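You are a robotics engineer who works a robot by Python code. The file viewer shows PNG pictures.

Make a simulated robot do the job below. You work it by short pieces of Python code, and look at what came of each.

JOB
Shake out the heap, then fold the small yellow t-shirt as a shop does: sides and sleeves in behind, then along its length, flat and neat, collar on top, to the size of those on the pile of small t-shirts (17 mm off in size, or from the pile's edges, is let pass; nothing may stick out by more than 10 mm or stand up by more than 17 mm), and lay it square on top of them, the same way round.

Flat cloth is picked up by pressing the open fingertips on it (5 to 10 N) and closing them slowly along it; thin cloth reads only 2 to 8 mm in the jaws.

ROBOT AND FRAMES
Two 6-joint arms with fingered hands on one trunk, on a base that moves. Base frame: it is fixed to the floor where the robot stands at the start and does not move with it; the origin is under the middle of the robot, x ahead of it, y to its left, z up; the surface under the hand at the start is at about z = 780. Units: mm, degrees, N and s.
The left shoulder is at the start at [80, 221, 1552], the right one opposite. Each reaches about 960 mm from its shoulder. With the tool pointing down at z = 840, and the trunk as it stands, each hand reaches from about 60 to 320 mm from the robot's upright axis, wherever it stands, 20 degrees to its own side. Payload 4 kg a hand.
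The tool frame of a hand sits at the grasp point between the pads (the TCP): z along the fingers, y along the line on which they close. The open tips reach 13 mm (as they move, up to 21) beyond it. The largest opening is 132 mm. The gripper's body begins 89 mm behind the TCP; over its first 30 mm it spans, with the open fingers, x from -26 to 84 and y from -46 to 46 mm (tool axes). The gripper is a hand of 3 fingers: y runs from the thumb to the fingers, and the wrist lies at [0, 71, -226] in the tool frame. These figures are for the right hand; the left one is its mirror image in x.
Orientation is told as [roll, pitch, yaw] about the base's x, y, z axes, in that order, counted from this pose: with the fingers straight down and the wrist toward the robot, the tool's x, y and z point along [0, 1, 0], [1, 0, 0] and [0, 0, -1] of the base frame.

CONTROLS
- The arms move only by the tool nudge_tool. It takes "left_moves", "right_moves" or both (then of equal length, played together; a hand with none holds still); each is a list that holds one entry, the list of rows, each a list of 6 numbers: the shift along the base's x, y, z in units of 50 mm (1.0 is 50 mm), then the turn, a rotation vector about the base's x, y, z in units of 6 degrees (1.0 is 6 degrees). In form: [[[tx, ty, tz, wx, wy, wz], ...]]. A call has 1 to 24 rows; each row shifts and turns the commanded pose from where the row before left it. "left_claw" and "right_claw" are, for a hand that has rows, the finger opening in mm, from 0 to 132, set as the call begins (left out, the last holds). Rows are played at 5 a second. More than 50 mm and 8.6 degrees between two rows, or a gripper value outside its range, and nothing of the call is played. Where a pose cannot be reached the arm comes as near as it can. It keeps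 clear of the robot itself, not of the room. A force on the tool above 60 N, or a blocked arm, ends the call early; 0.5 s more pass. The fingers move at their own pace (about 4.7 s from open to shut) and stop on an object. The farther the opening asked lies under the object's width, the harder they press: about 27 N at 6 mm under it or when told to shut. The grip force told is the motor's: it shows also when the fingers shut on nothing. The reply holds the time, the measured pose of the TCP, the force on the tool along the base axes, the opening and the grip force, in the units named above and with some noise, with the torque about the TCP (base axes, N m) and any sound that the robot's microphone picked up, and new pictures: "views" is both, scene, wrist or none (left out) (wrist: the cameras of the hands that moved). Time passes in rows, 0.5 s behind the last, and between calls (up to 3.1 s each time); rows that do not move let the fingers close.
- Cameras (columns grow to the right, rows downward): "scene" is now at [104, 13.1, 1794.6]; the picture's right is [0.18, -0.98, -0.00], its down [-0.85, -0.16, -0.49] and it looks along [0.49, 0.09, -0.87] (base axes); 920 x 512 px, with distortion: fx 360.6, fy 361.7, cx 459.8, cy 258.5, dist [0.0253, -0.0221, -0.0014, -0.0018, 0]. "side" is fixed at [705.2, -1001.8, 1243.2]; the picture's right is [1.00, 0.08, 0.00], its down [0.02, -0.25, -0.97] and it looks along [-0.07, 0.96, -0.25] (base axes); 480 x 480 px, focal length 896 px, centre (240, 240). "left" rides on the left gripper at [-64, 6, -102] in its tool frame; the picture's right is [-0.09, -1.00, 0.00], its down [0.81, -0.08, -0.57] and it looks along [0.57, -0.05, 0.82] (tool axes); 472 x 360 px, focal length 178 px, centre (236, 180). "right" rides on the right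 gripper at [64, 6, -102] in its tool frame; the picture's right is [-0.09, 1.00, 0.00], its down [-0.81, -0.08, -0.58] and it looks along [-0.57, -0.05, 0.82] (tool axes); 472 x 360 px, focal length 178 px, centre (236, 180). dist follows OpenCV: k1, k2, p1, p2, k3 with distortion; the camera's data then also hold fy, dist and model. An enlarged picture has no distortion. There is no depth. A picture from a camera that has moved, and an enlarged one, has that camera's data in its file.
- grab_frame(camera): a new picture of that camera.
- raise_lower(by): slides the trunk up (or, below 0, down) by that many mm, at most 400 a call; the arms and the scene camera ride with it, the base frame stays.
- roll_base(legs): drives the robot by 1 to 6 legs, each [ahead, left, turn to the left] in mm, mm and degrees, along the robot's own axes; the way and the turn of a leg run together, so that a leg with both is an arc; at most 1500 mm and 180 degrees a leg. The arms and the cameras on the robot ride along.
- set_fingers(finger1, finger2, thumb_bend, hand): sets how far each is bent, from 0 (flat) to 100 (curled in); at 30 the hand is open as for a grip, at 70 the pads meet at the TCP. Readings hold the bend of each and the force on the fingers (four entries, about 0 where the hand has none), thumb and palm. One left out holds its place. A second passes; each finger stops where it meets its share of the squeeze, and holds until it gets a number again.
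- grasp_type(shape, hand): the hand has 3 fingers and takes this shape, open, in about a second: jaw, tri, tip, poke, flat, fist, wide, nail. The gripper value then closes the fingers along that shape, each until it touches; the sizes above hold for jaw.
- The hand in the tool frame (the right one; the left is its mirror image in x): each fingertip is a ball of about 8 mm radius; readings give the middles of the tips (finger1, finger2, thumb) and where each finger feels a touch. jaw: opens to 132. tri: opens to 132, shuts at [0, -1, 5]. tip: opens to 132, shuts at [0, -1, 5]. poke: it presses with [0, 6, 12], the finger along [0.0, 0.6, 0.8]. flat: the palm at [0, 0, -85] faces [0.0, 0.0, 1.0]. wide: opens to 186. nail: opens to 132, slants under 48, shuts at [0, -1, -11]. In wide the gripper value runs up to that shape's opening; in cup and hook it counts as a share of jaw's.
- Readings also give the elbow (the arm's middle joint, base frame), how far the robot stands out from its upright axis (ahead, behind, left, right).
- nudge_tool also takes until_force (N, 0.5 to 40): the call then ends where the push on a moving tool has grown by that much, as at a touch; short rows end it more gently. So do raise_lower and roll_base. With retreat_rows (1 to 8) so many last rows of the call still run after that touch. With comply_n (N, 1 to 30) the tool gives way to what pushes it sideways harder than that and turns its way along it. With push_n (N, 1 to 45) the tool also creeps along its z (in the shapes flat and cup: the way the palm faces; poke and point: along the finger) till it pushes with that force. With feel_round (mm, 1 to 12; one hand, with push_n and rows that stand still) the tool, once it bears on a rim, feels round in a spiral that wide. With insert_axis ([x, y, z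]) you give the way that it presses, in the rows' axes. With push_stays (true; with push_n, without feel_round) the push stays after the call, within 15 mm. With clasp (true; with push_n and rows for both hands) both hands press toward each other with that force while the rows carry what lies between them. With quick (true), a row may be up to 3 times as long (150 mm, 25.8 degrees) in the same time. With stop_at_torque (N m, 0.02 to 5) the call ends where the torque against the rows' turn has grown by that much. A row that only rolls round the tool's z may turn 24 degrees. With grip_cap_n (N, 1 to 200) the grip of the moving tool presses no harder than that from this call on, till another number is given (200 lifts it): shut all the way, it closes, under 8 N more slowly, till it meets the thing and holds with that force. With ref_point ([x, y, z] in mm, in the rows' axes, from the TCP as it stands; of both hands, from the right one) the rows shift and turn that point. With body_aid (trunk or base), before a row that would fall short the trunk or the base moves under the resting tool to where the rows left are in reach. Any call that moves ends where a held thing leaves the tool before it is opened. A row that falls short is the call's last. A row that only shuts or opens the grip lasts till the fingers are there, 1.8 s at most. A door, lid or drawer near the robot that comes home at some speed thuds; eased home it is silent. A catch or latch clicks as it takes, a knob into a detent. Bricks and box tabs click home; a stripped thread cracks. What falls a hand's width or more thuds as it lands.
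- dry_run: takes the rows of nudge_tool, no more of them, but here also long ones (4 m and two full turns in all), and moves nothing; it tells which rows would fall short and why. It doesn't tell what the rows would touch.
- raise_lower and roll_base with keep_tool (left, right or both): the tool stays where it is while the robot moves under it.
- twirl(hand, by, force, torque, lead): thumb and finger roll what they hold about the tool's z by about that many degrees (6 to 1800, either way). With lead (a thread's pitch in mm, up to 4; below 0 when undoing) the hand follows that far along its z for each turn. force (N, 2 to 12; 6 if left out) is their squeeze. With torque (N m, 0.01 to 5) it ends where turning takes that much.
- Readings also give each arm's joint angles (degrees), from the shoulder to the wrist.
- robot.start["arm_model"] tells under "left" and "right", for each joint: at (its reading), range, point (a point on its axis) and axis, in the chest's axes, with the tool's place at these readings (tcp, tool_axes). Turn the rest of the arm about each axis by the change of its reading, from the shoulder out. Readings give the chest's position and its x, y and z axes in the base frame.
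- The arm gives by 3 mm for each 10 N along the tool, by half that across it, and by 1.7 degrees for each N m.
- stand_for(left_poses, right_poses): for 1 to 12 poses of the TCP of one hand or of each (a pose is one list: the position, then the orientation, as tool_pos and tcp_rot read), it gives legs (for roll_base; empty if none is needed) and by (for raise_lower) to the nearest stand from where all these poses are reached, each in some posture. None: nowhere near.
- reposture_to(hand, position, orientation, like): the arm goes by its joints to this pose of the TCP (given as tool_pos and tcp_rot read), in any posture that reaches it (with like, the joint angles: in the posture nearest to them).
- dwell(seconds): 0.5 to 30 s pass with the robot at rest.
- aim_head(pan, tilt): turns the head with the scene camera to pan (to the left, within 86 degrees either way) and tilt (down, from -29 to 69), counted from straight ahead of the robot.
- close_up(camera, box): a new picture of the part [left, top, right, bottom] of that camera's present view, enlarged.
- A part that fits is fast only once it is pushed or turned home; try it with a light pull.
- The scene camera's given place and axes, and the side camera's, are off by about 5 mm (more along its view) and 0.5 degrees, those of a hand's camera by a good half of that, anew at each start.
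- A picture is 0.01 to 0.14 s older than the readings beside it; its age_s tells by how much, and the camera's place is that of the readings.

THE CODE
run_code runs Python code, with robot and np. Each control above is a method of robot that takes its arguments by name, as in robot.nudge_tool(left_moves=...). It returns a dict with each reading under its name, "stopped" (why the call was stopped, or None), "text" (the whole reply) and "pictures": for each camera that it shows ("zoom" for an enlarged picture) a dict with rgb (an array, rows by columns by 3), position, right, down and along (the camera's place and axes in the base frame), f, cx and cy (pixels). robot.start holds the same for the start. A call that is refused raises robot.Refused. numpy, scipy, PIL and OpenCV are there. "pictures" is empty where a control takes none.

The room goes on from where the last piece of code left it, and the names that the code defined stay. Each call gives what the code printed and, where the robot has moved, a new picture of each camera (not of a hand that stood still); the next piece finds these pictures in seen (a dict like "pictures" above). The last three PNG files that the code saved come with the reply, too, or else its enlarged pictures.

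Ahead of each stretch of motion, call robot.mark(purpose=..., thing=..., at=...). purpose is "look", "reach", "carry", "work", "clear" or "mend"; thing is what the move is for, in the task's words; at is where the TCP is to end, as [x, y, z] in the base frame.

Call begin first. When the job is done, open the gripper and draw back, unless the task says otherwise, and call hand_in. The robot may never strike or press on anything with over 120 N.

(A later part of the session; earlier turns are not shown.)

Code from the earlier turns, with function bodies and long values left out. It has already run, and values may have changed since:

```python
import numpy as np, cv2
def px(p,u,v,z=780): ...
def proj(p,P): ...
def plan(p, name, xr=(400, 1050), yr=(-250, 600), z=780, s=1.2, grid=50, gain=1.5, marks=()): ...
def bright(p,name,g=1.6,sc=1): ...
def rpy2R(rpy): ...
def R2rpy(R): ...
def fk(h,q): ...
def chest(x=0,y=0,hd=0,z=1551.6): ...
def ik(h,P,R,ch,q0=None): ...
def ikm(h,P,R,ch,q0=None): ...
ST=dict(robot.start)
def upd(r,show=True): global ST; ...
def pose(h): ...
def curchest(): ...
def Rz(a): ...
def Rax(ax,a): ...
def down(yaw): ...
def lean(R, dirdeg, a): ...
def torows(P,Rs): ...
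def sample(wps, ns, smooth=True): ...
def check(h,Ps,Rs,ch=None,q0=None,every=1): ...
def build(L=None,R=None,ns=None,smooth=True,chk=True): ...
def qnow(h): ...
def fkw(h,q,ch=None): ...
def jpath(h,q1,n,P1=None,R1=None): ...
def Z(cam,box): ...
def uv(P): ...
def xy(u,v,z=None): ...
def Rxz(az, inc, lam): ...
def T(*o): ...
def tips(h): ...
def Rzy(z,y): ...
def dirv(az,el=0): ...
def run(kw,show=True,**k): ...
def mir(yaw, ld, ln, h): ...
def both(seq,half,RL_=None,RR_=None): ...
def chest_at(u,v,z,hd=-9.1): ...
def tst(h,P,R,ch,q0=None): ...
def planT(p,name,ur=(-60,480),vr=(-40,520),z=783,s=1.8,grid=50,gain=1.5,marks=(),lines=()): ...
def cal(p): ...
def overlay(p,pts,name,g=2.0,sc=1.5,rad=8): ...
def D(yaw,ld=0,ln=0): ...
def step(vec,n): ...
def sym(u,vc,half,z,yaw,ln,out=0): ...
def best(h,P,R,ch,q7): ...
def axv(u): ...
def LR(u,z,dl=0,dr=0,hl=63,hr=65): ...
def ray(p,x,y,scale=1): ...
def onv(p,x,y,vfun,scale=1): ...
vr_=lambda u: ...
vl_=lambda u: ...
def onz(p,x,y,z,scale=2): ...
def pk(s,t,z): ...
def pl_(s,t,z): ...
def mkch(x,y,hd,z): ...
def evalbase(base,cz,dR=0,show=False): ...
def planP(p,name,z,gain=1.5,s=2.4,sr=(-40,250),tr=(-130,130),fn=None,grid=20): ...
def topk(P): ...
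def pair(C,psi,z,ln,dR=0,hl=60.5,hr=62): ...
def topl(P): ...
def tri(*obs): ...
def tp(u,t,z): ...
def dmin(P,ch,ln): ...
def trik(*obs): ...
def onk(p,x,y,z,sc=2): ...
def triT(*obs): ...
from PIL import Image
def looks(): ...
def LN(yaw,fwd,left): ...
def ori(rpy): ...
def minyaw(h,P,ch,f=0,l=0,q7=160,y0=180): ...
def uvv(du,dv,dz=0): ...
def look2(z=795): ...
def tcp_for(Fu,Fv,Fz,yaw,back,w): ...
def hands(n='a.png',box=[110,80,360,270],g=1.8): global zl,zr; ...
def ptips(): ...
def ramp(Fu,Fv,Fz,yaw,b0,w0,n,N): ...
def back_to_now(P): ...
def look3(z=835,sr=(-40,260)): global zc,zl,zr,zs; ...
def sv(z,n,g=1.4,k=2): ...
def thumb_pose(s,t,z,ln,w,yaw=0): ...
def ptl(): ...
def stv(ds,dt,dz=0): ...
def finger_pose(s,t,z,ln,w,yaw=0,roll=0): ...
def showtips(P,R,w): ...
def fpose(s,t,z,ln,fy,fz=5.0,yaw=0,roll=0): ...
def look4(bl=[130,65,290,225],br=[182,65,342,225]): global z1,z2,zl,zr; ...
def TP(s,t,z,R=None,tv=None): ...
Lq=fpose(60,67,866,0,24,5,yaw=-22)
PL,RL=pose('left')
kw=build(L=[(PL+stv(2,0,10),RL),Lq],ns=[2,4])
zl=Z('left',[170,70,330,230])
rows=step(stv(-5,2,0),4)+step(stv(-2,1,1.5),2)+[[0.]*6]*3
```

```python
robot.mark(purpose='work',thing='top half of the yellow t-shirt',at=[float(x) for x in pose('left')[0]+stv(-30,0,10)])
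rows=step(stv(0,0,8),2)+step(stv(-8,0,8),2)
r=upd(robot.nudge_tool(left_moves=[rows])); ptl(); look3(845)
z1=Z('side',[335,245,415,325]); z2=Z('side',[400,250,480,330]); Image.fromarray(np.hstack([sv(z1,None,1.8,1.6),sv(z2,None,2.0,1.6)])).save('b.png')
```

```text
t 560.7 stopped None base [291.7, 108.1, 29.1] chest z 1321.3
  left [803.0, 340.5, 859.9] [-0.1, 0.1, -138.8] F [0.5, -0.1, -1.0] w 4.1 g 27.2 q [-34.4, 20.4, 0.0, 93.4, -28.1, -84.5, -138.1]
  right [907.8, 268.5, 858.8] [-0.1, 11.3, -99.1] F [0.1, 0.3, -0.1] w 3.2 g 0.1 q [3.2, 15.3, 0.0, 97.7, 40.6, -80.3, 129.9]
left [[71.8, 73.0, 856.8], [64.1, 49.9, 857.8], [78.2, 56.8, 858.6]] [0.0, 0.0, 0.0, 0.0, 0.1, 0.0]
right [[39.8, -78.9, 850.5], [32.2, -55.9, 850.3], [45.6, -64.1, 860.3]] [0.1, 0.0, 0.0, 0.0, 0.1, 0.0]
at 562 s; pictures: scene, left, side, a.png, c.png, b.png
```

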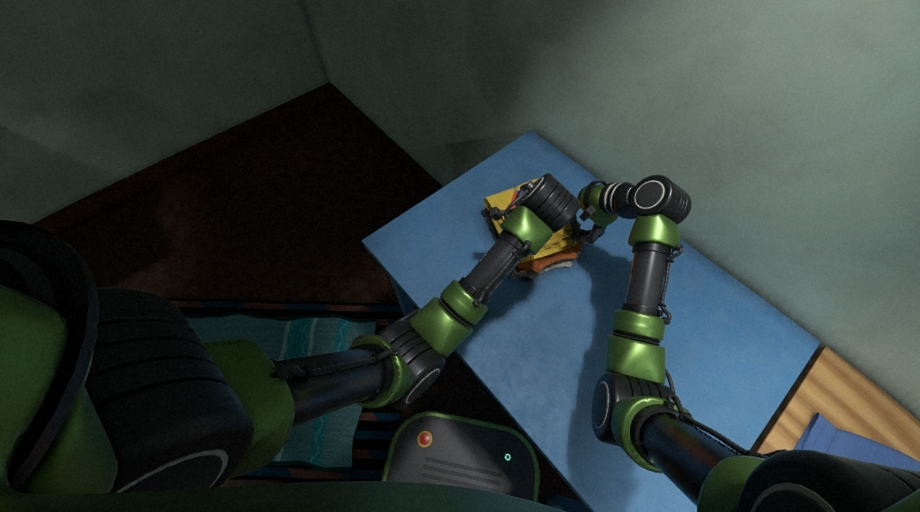

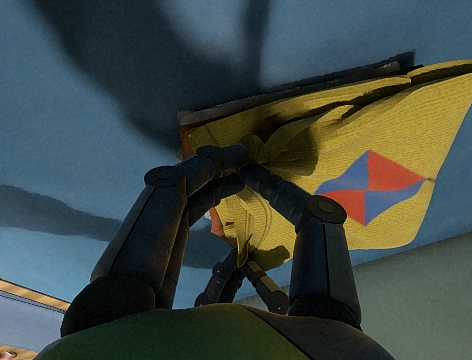

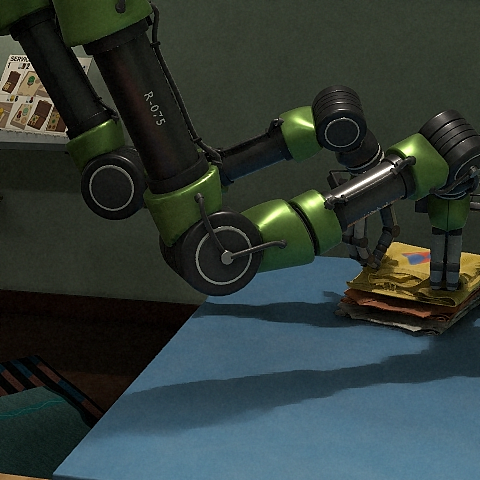

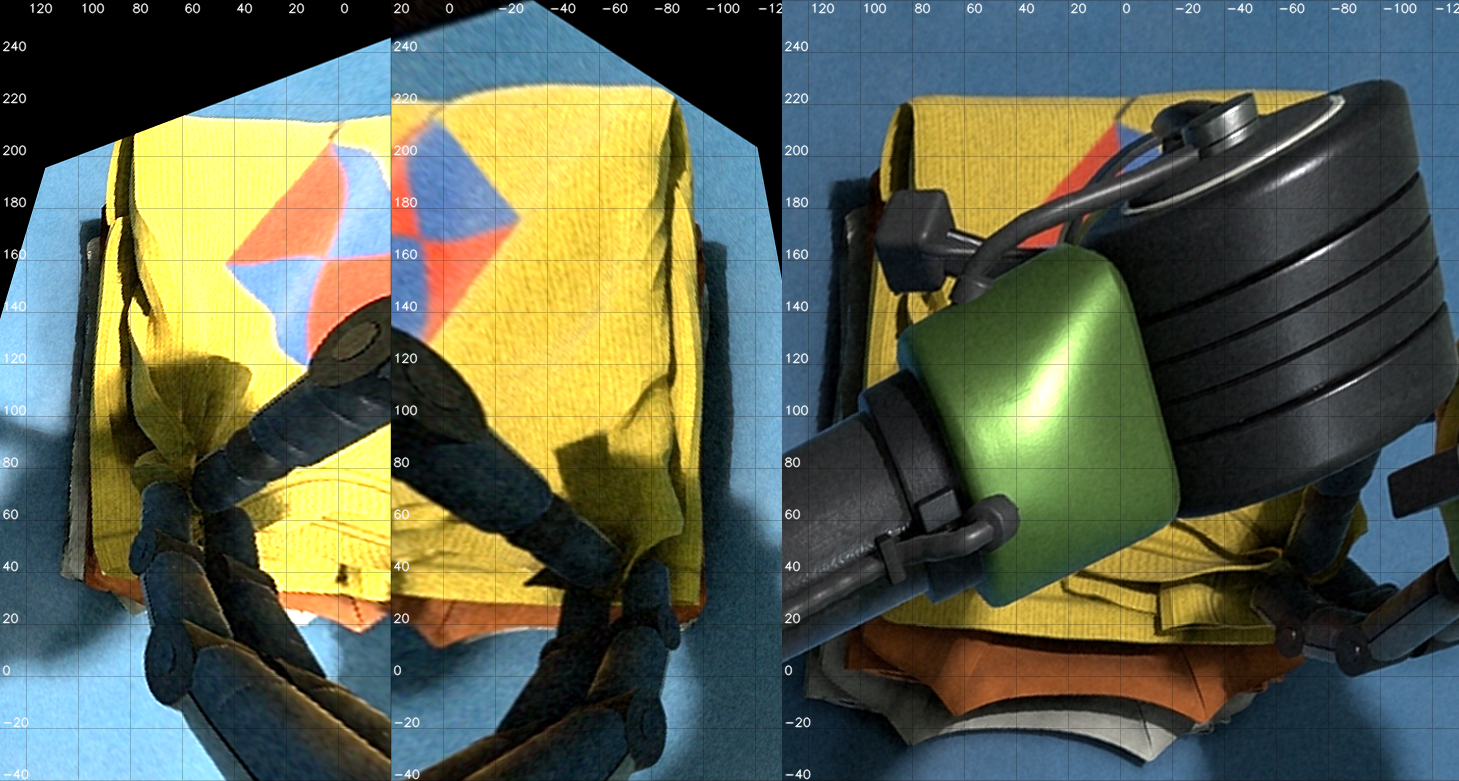

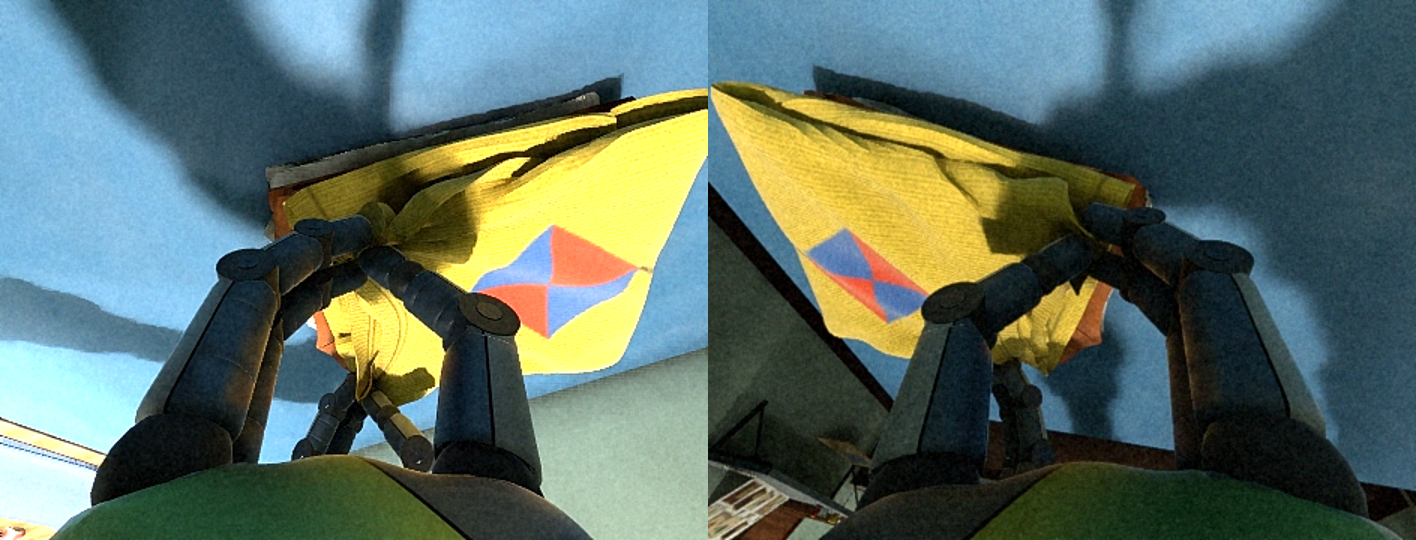

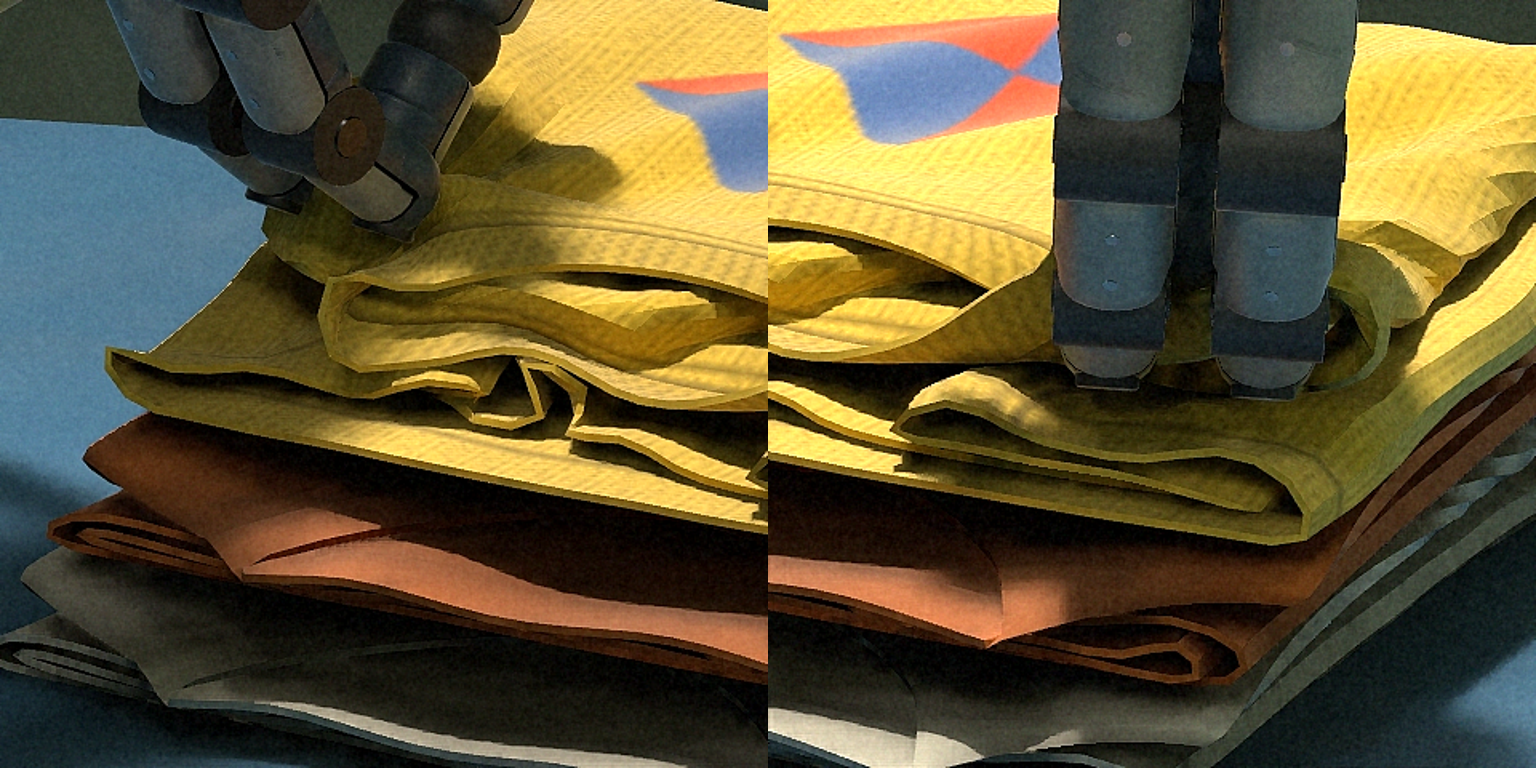

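```python
r=upd(robot.nudge_tool(left_moves=[step(stv(-14,4,0),5)],right_moves=[step(stv(-21,-1,2),5)])); ptl(); look3(845)
z1=Z('side',[335,245,415,325]); z2=Z('side',[400,250,480,330]); Image.fromarray(np.hstack([sv(z1,None,1.8,1.6),sv(z2,None,2.0,1.6)])).save('b.png')
```

```text
t 563.3 stopped None base [291.7, 108.1, 29.1] chest z 1321.3
  left [793.1, 329.9, 860.2] [-0.1, 0.1, -138.8] F [0.4, -0.7, -0.3] w 4.1 g 26.8 q [-35.8, 19.2, 0.0, 95.3, -28.7, -85.6, -137.4]
  right [899.4, 249.4, 860.4] [-0.1, 11.3, -99.1] F [0.2, 1.0, -0.4] w 3.2 g 0.1 q [4.9, 13.1, 0.0, 101.0, 41.3, -82.2, 129.4]
left [[57.8, 77.0, 857.1], [50.1, 53.9, 858.1], [64.2, 60.8, 858.9]] [0.0, 0.1, 0.0, 0.0, 0.1, 0.0]
right [[18.9, -80.0, 852.1], [11.4, -57.0, 851.9], [24.8, -65.2, 861.9]] [0.1, 0.0, 0.0, 0.1, 0.1, 0.0]
at 566 s; pictures: scene, right, left, side, a.png, c.png, b.png
```

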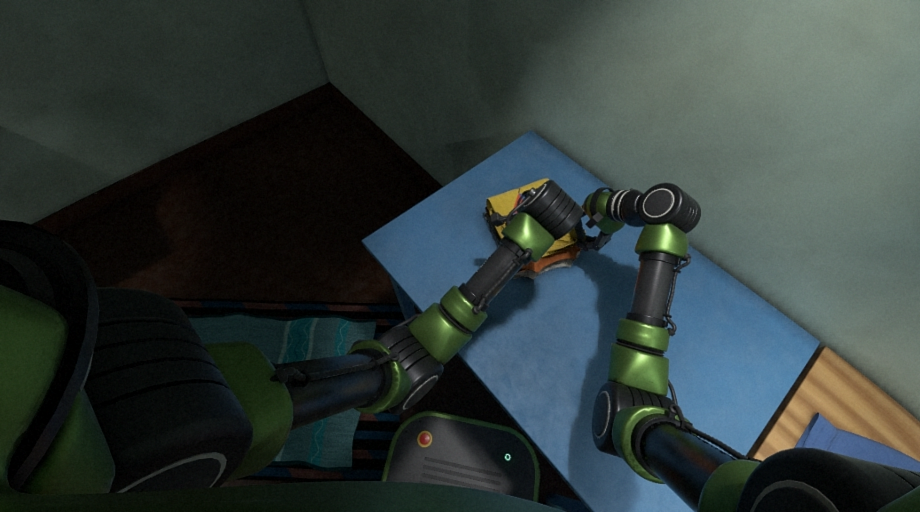

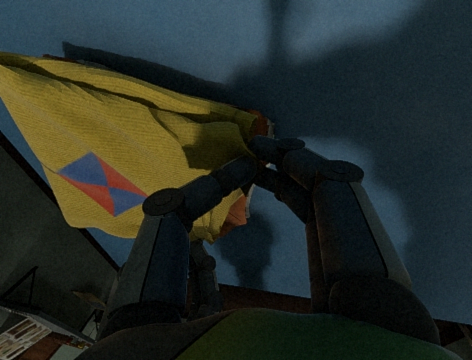

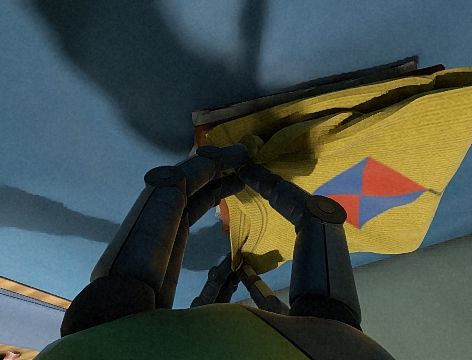

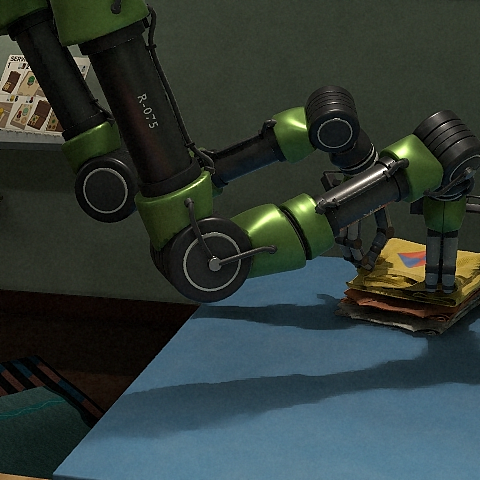

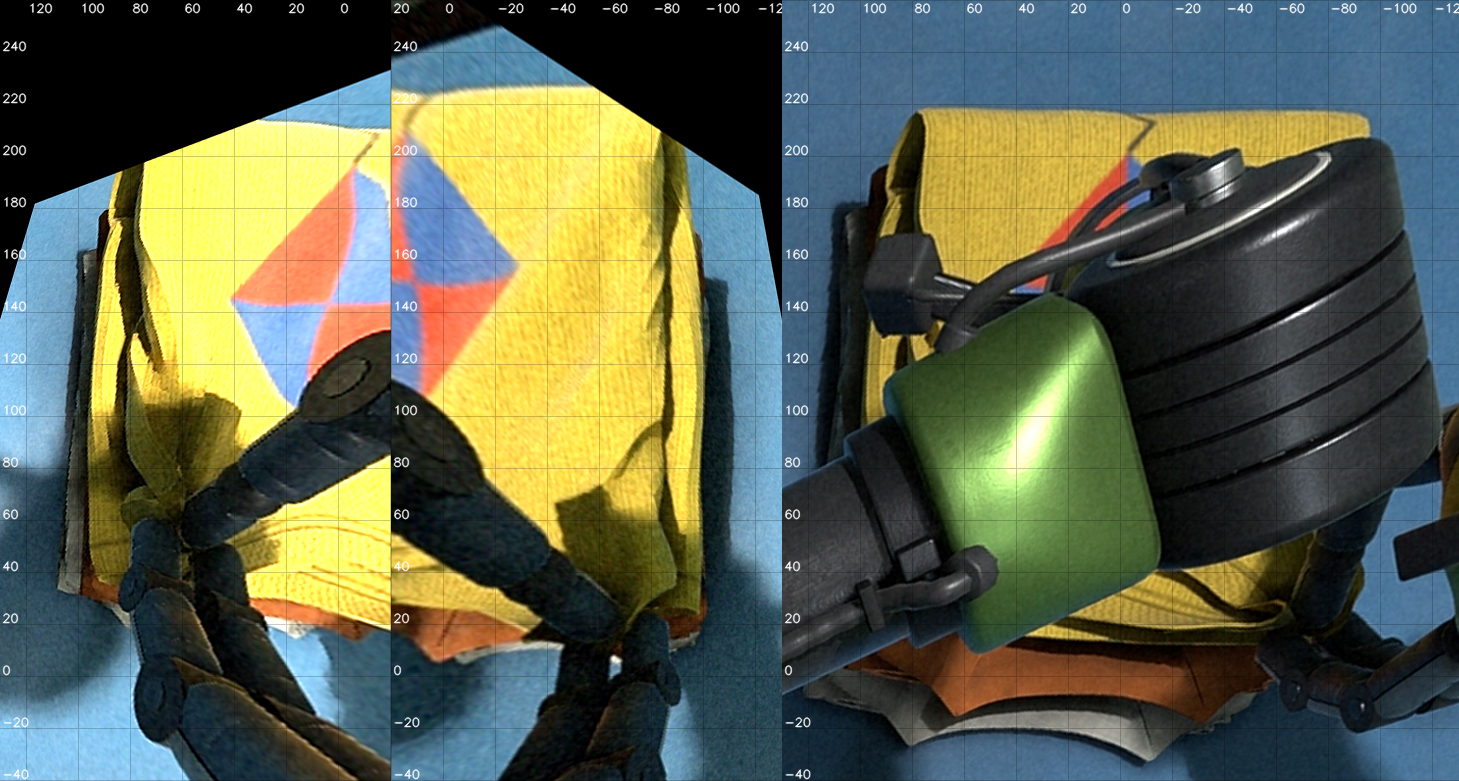

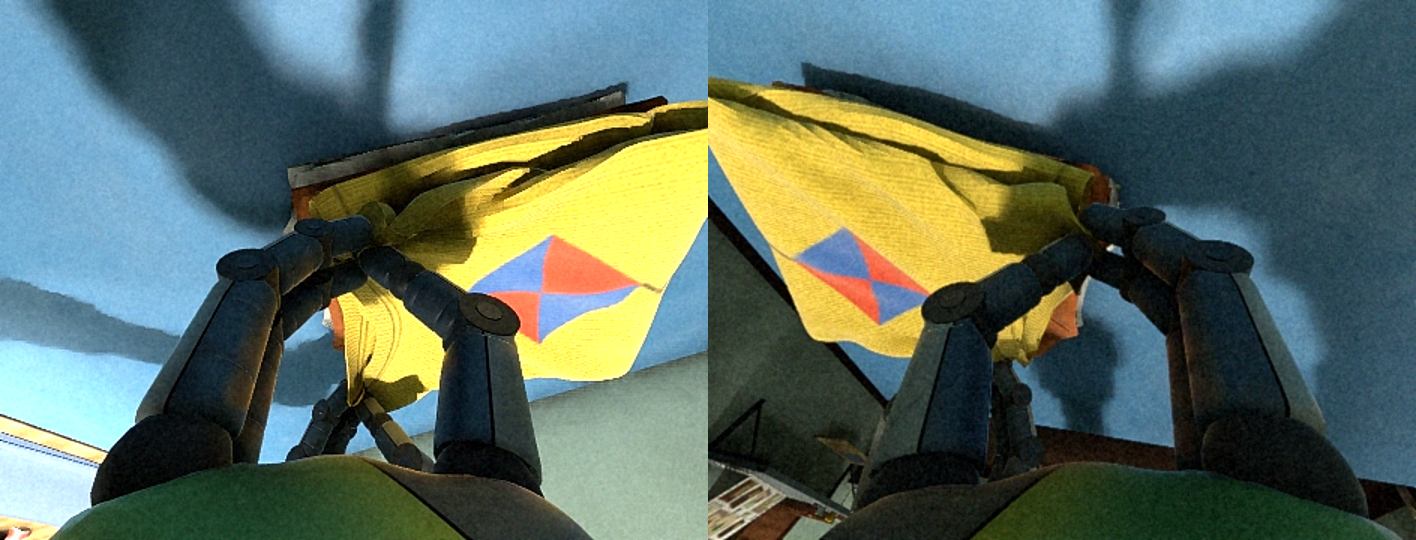

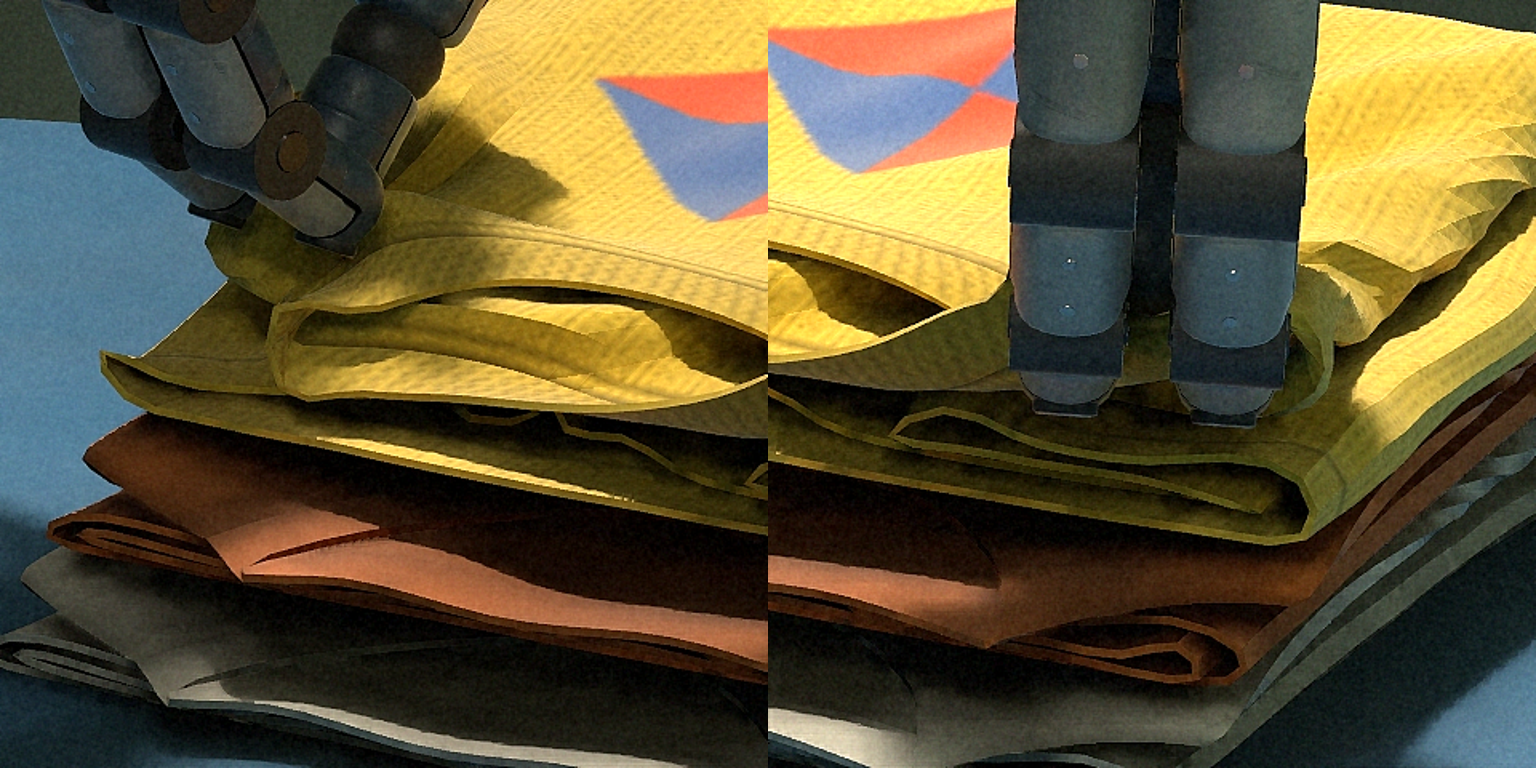

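```python
zs=Z('side',[360,215,480,335]); sv(zs,'a.png',1.7,2)
zc=cal(Z('scene',[470,165,580,255])); sv(zc,'b.png',1.7,1.5)
zl=Z('left',[300,30,472,200]); zr=Z('right',[0,20,172,190]); Image.fromarray(np.hstack([sv(zl,None,1.6,1.6),sv(zr,None,2.0,1.6)])).save('c.png')
```

```text
at 567 s; pictures: a.png, b.png, c.png
```

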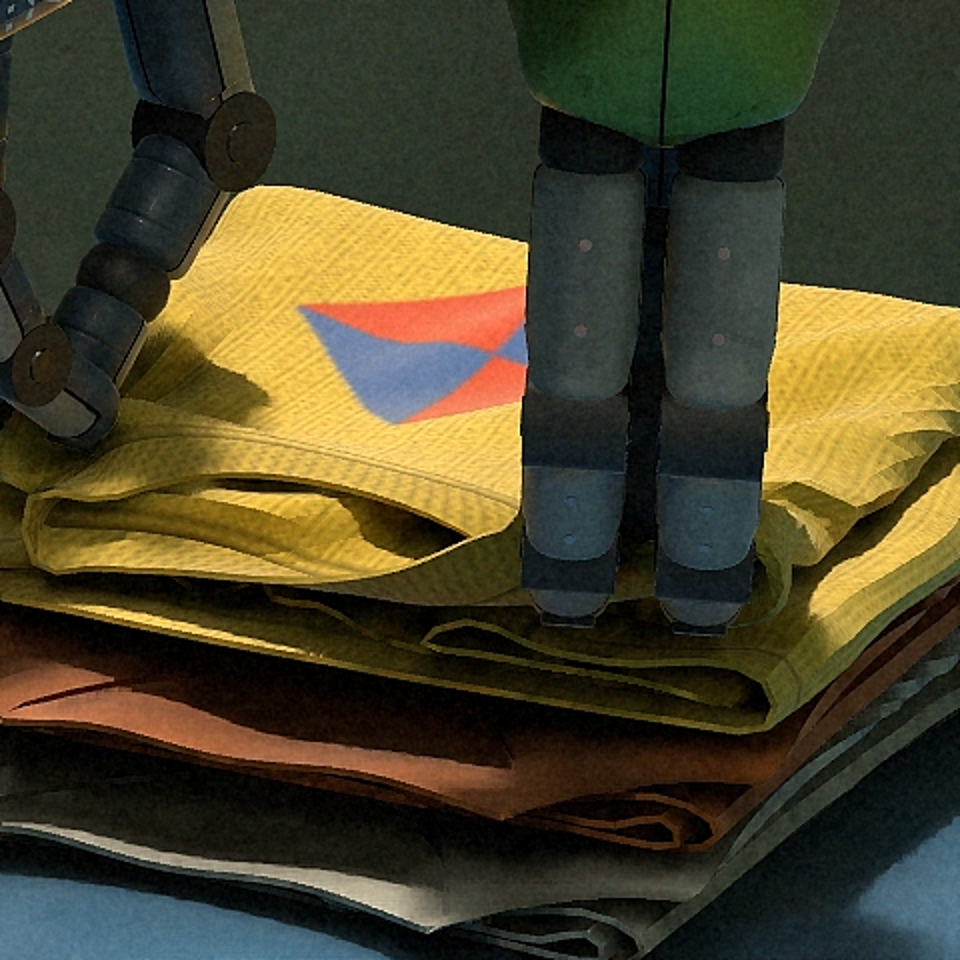

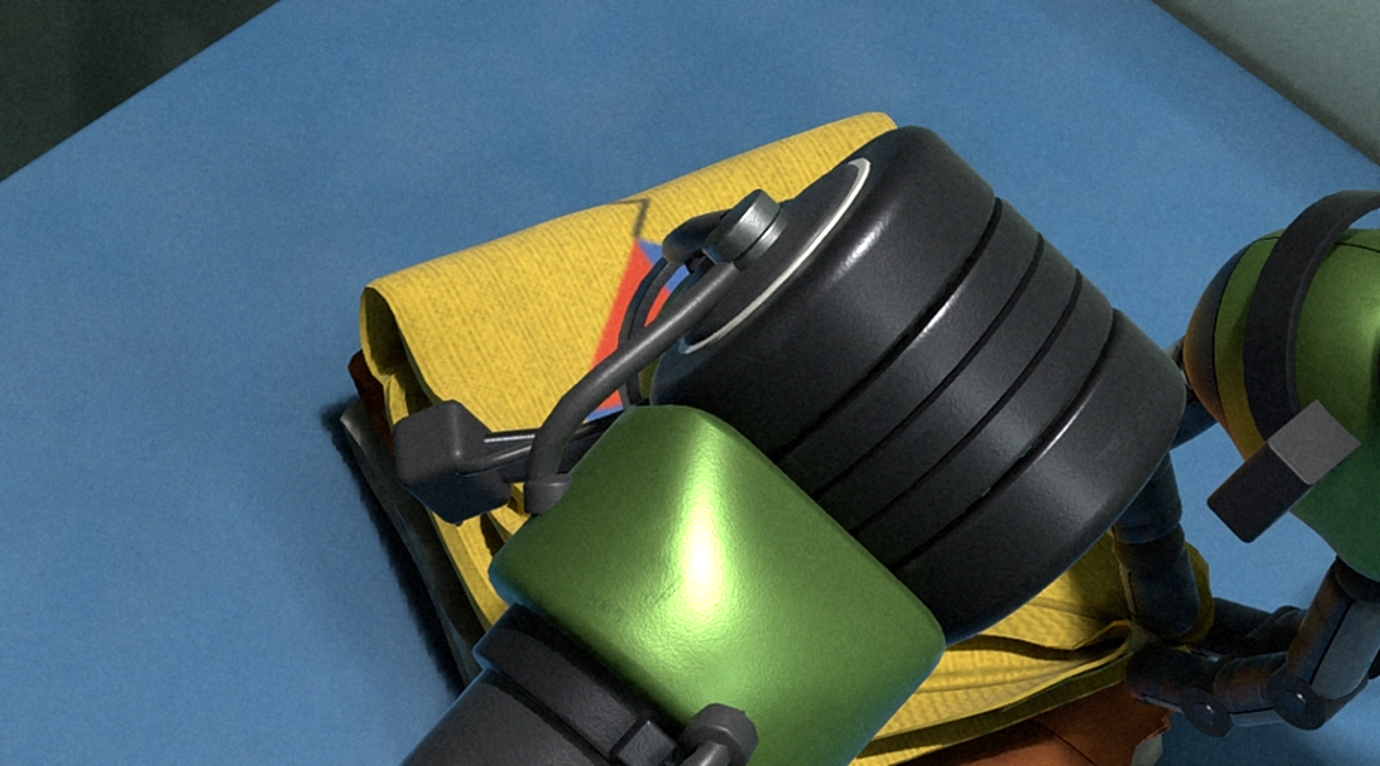

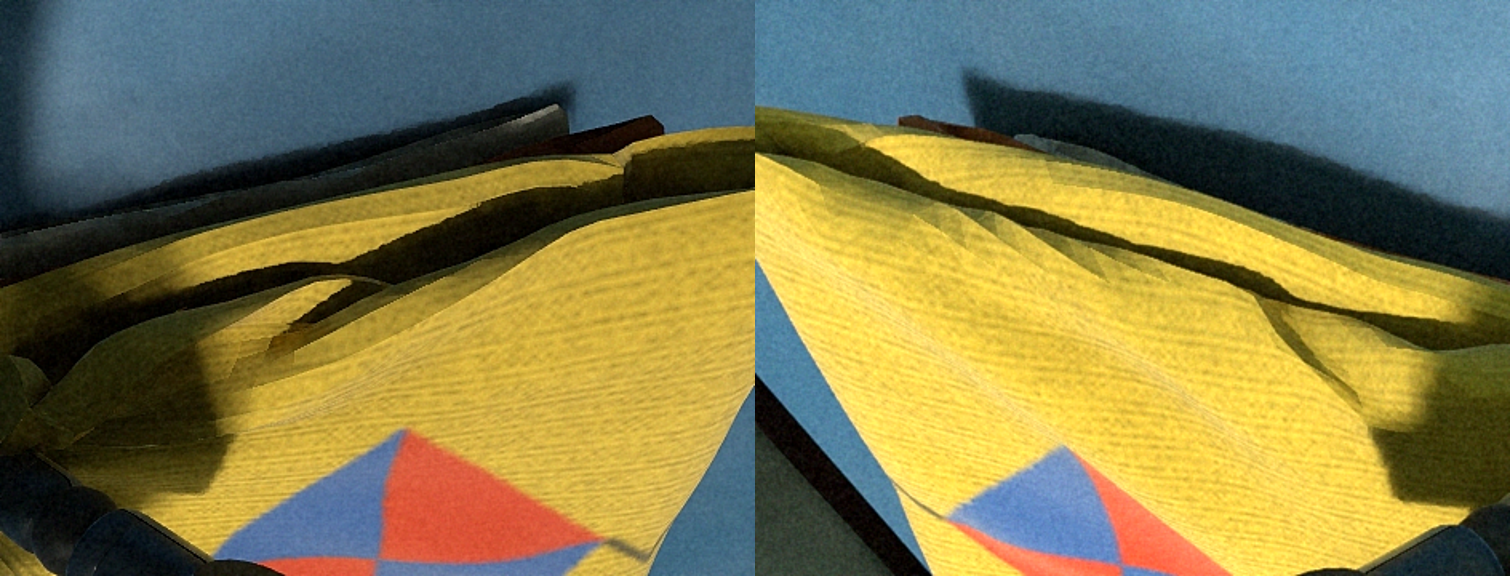

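```python
print('foldL',tri((zs,260,186,2),(zc,378,290,1.5)))
print('kink',tri((zc,645,202,1.5),(zl,648,555,1.6),(zr,142,492,1.6)))
print('far tip',tri((zc,637,238,1.5),(zl,600,540,1.6),(zr,190,522,1.6)))
print('left corner',tri((zs,300,306,2),(zl,404,430,1.6)))
print('centre',tri((zs,495,353,2),(zl,380,562,1.6),(zr,367,567,1.6)))
print('pile corner L',tri((zc,352,362,1.5),(zl,660,122,1.6)))
```

```text
foldL (array([201.4,  82.1, 865.5]), [1.6, 1.6])
kink (array([202.2,  -5.6, 855.4]), [2.3, 3.6, 1.5])
far tip (array([191.7,   1.9, 854.5]), [2.4, 4.1, 1.8])
left corner (array([138.9,  48.4, 858.3]), [2.2, 2.2])
centre (array([143.1,   6.4, 852. ]), [3.2, 2.9, 2.4])
pile corner L (array([230. ,  72.7, 790.3]), [0.2, 0.2])
at 567 s; pictures: none, as the robot has not moved
```

```python
PL,RL=pose('left')
RL2=lean(down(63.2+180-13),63.2-13,0)
Lw=[(PL+stv(-11,1,-4),RL2),(PL+stv(-13,2,-14),RL2)]
Rw=[fpose(12,-70,849,24,14,5,yaw=14),fpose(12,-71,842,34,14,5,yaw=12)]
robot.mark(purpose='work',thing='shoulders of the yellow t-shirt',at=[float(x) for x in Lw[-1][0]])
kw=build(L=Lw,R=Rw,ns=[4,3]); r=run(kw); ptl(); look4([150,70,310,230],[142,70,302,230])
```

```text
left rows 7 max step 4 mm 2.3 deg ikerr 0.0 qend [ -37.   19.   92.  -33.  -88. -127.]
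right rows 7 max step 2 mm 3.4 deg ikerr 0.0 qend [ 13.   4. 101.  64. -66. 115.]
t 569.2 stopped None base [291.7, 108.1, 29.1] chest z 1321.3
  left [785.1, 318.9, 846.5] [-0.1, 0.0, -130.2] F [0.7, -0.3, 0.8] w 4.1 g 27.1 q [-37.9, 18.9, 0.0, 93.3, -33.4, -88.9, -127.7]
  right [900.7, 241.6, 853.9] [0.2, 34.0, -104.6] F [0.1, 0.9, 0.1] w 3.2 g 0.1 q [13.0, 3.0, 0.0, 102.3, 64.5, -66.3, 114.9]
left [[42.8, 80.1, 843.4], [38.6, 56.2, 844.4], [51.5, 65.1, 845.2]] [0.0, 0.0, 0.1, 0.1, 0.0, 0.1]
right [[15.1, -83.0, 841.6], [10.0, -59.4, 841.3], [18.0, -69.8, 854.5]] [0.0, 0.0, 0.0, 0.1, 0.0, 0.1]
at 570 s; pictures: scene, right, left, side, a.png, b.png
```

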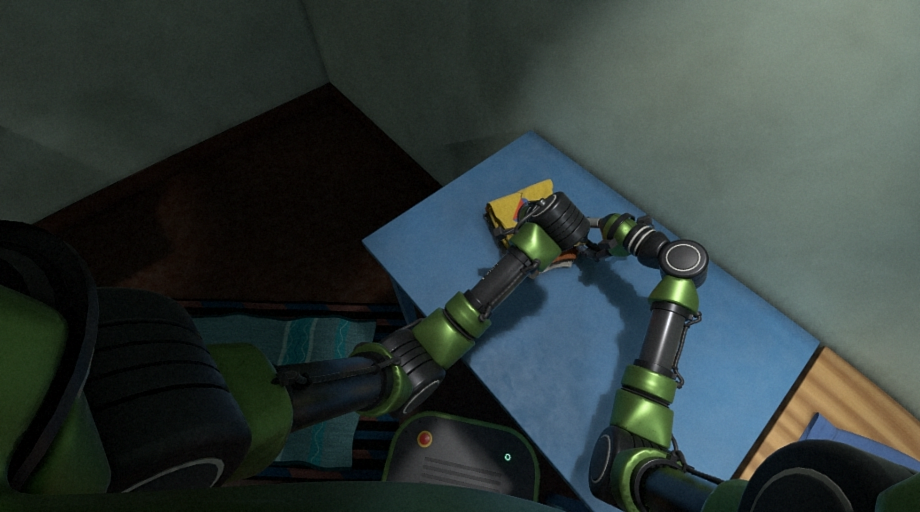

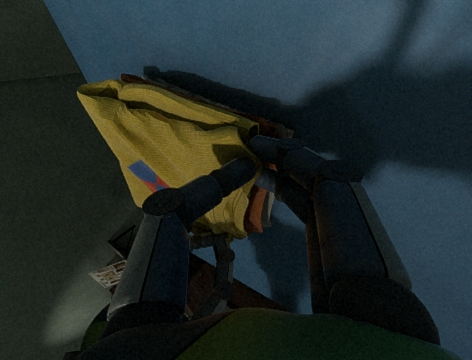

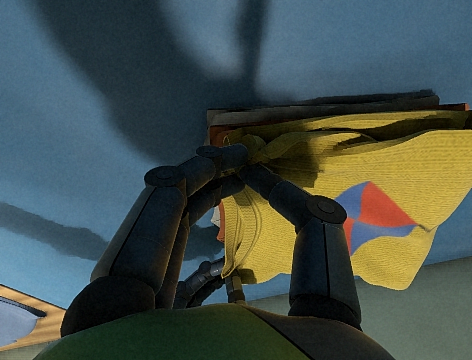

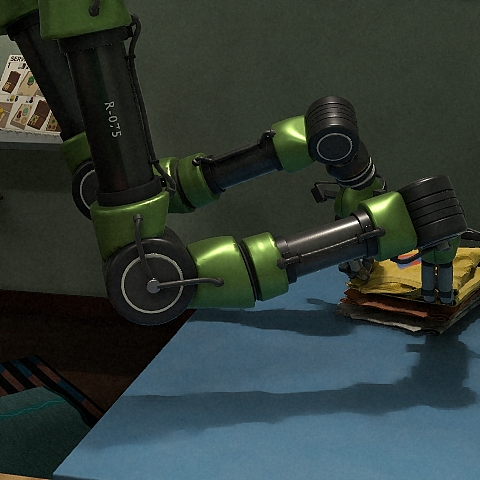

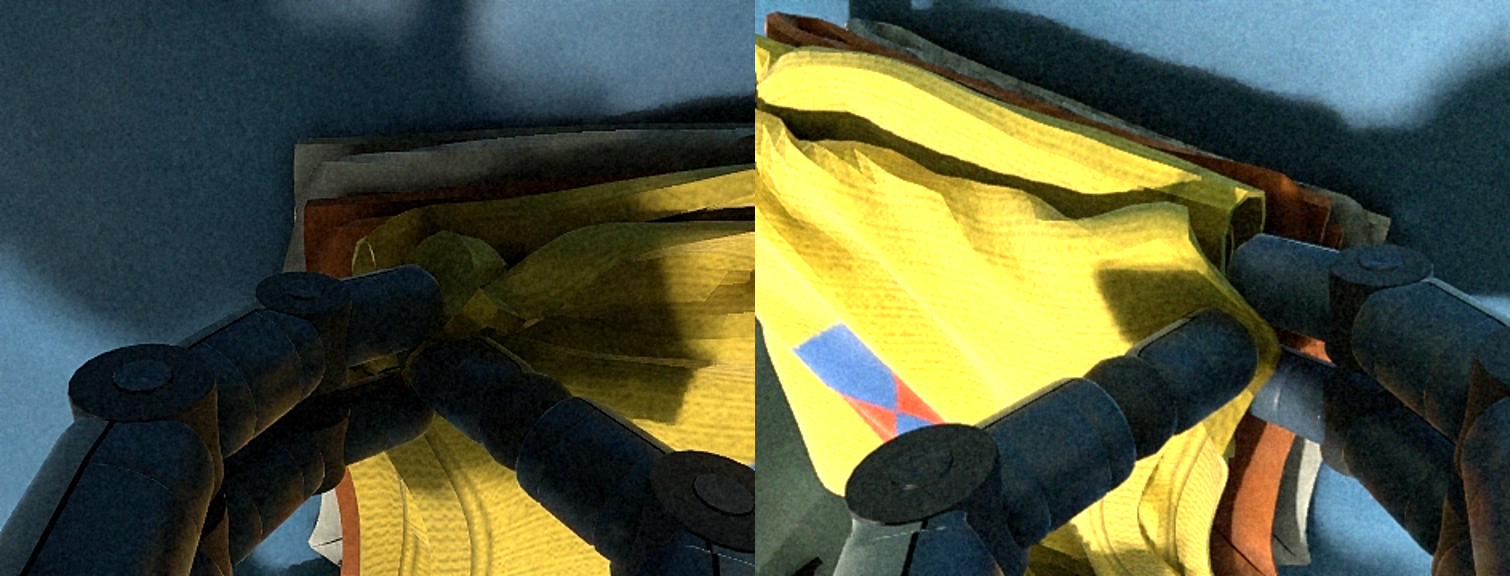

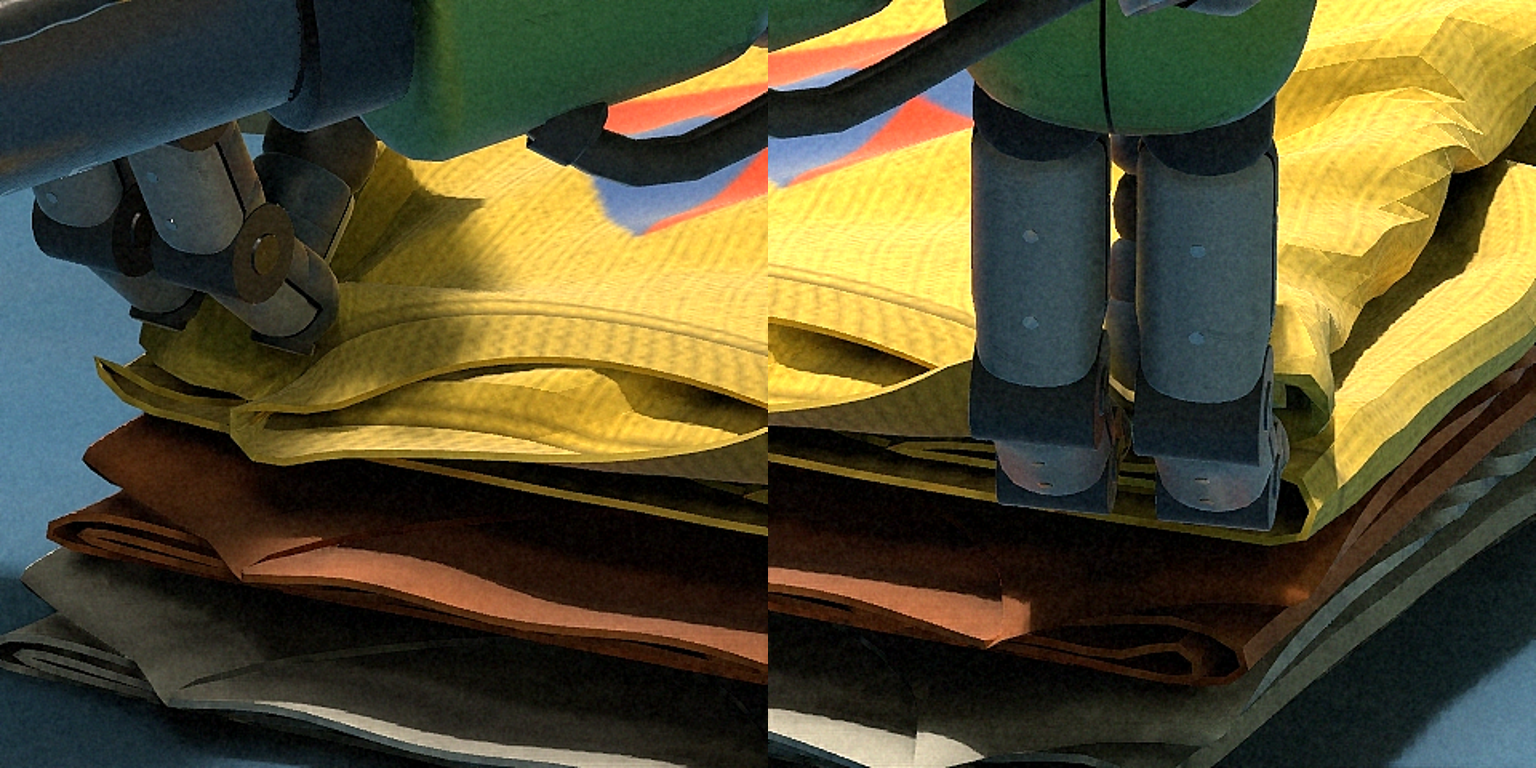

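```python
rows=step(stv(1,0,-2.5),3)+step(stv(3,2,0),4)+[[0.]*6]*2
r=upd(robot.nudge_tool(left_moves=[rows],left_claw=42)); ptl(); look4([150,70,330,250],[142,70,302,230])
```

```text
t 576.0 stopped None base [291.7, 108.1, 29.1] chest z 1321.3
  left [785.2, 323.6, 844.0] [-0.1, 0.0, -130.2] F [0.1, -1.6, 0.1] w 42.5 g 0.0 q [-37.3, 18.8, 0.0, 93.1, -33.2, -88.3, -128.0]
  right [900.5, 241.5, 853.9] [0.2, 34.0, -104.6] F [0.5, 0.8, 0.1] w 3.2 g 0.1 q [13.0, 3.0, 0.0, 102.3, 64.4, -66.3, 114.9]
left [[16.3, 88.5, 838.2], [10.1, 66.1, 838.6], [71.2, 63.6, 840.1]] [0.1, 0.1, 0.0, 0.0, 0.0, 0.0]
right [[15.0, -82.9, 841.6], [9.8, -59.2, 841.3], [17.8, -69.7, 854.5]] [0.1, 0.0, 0.1, 0.0, 0.0, 0.0]
at 576 s; pictures: scene, left, side, a.png, b.png
```

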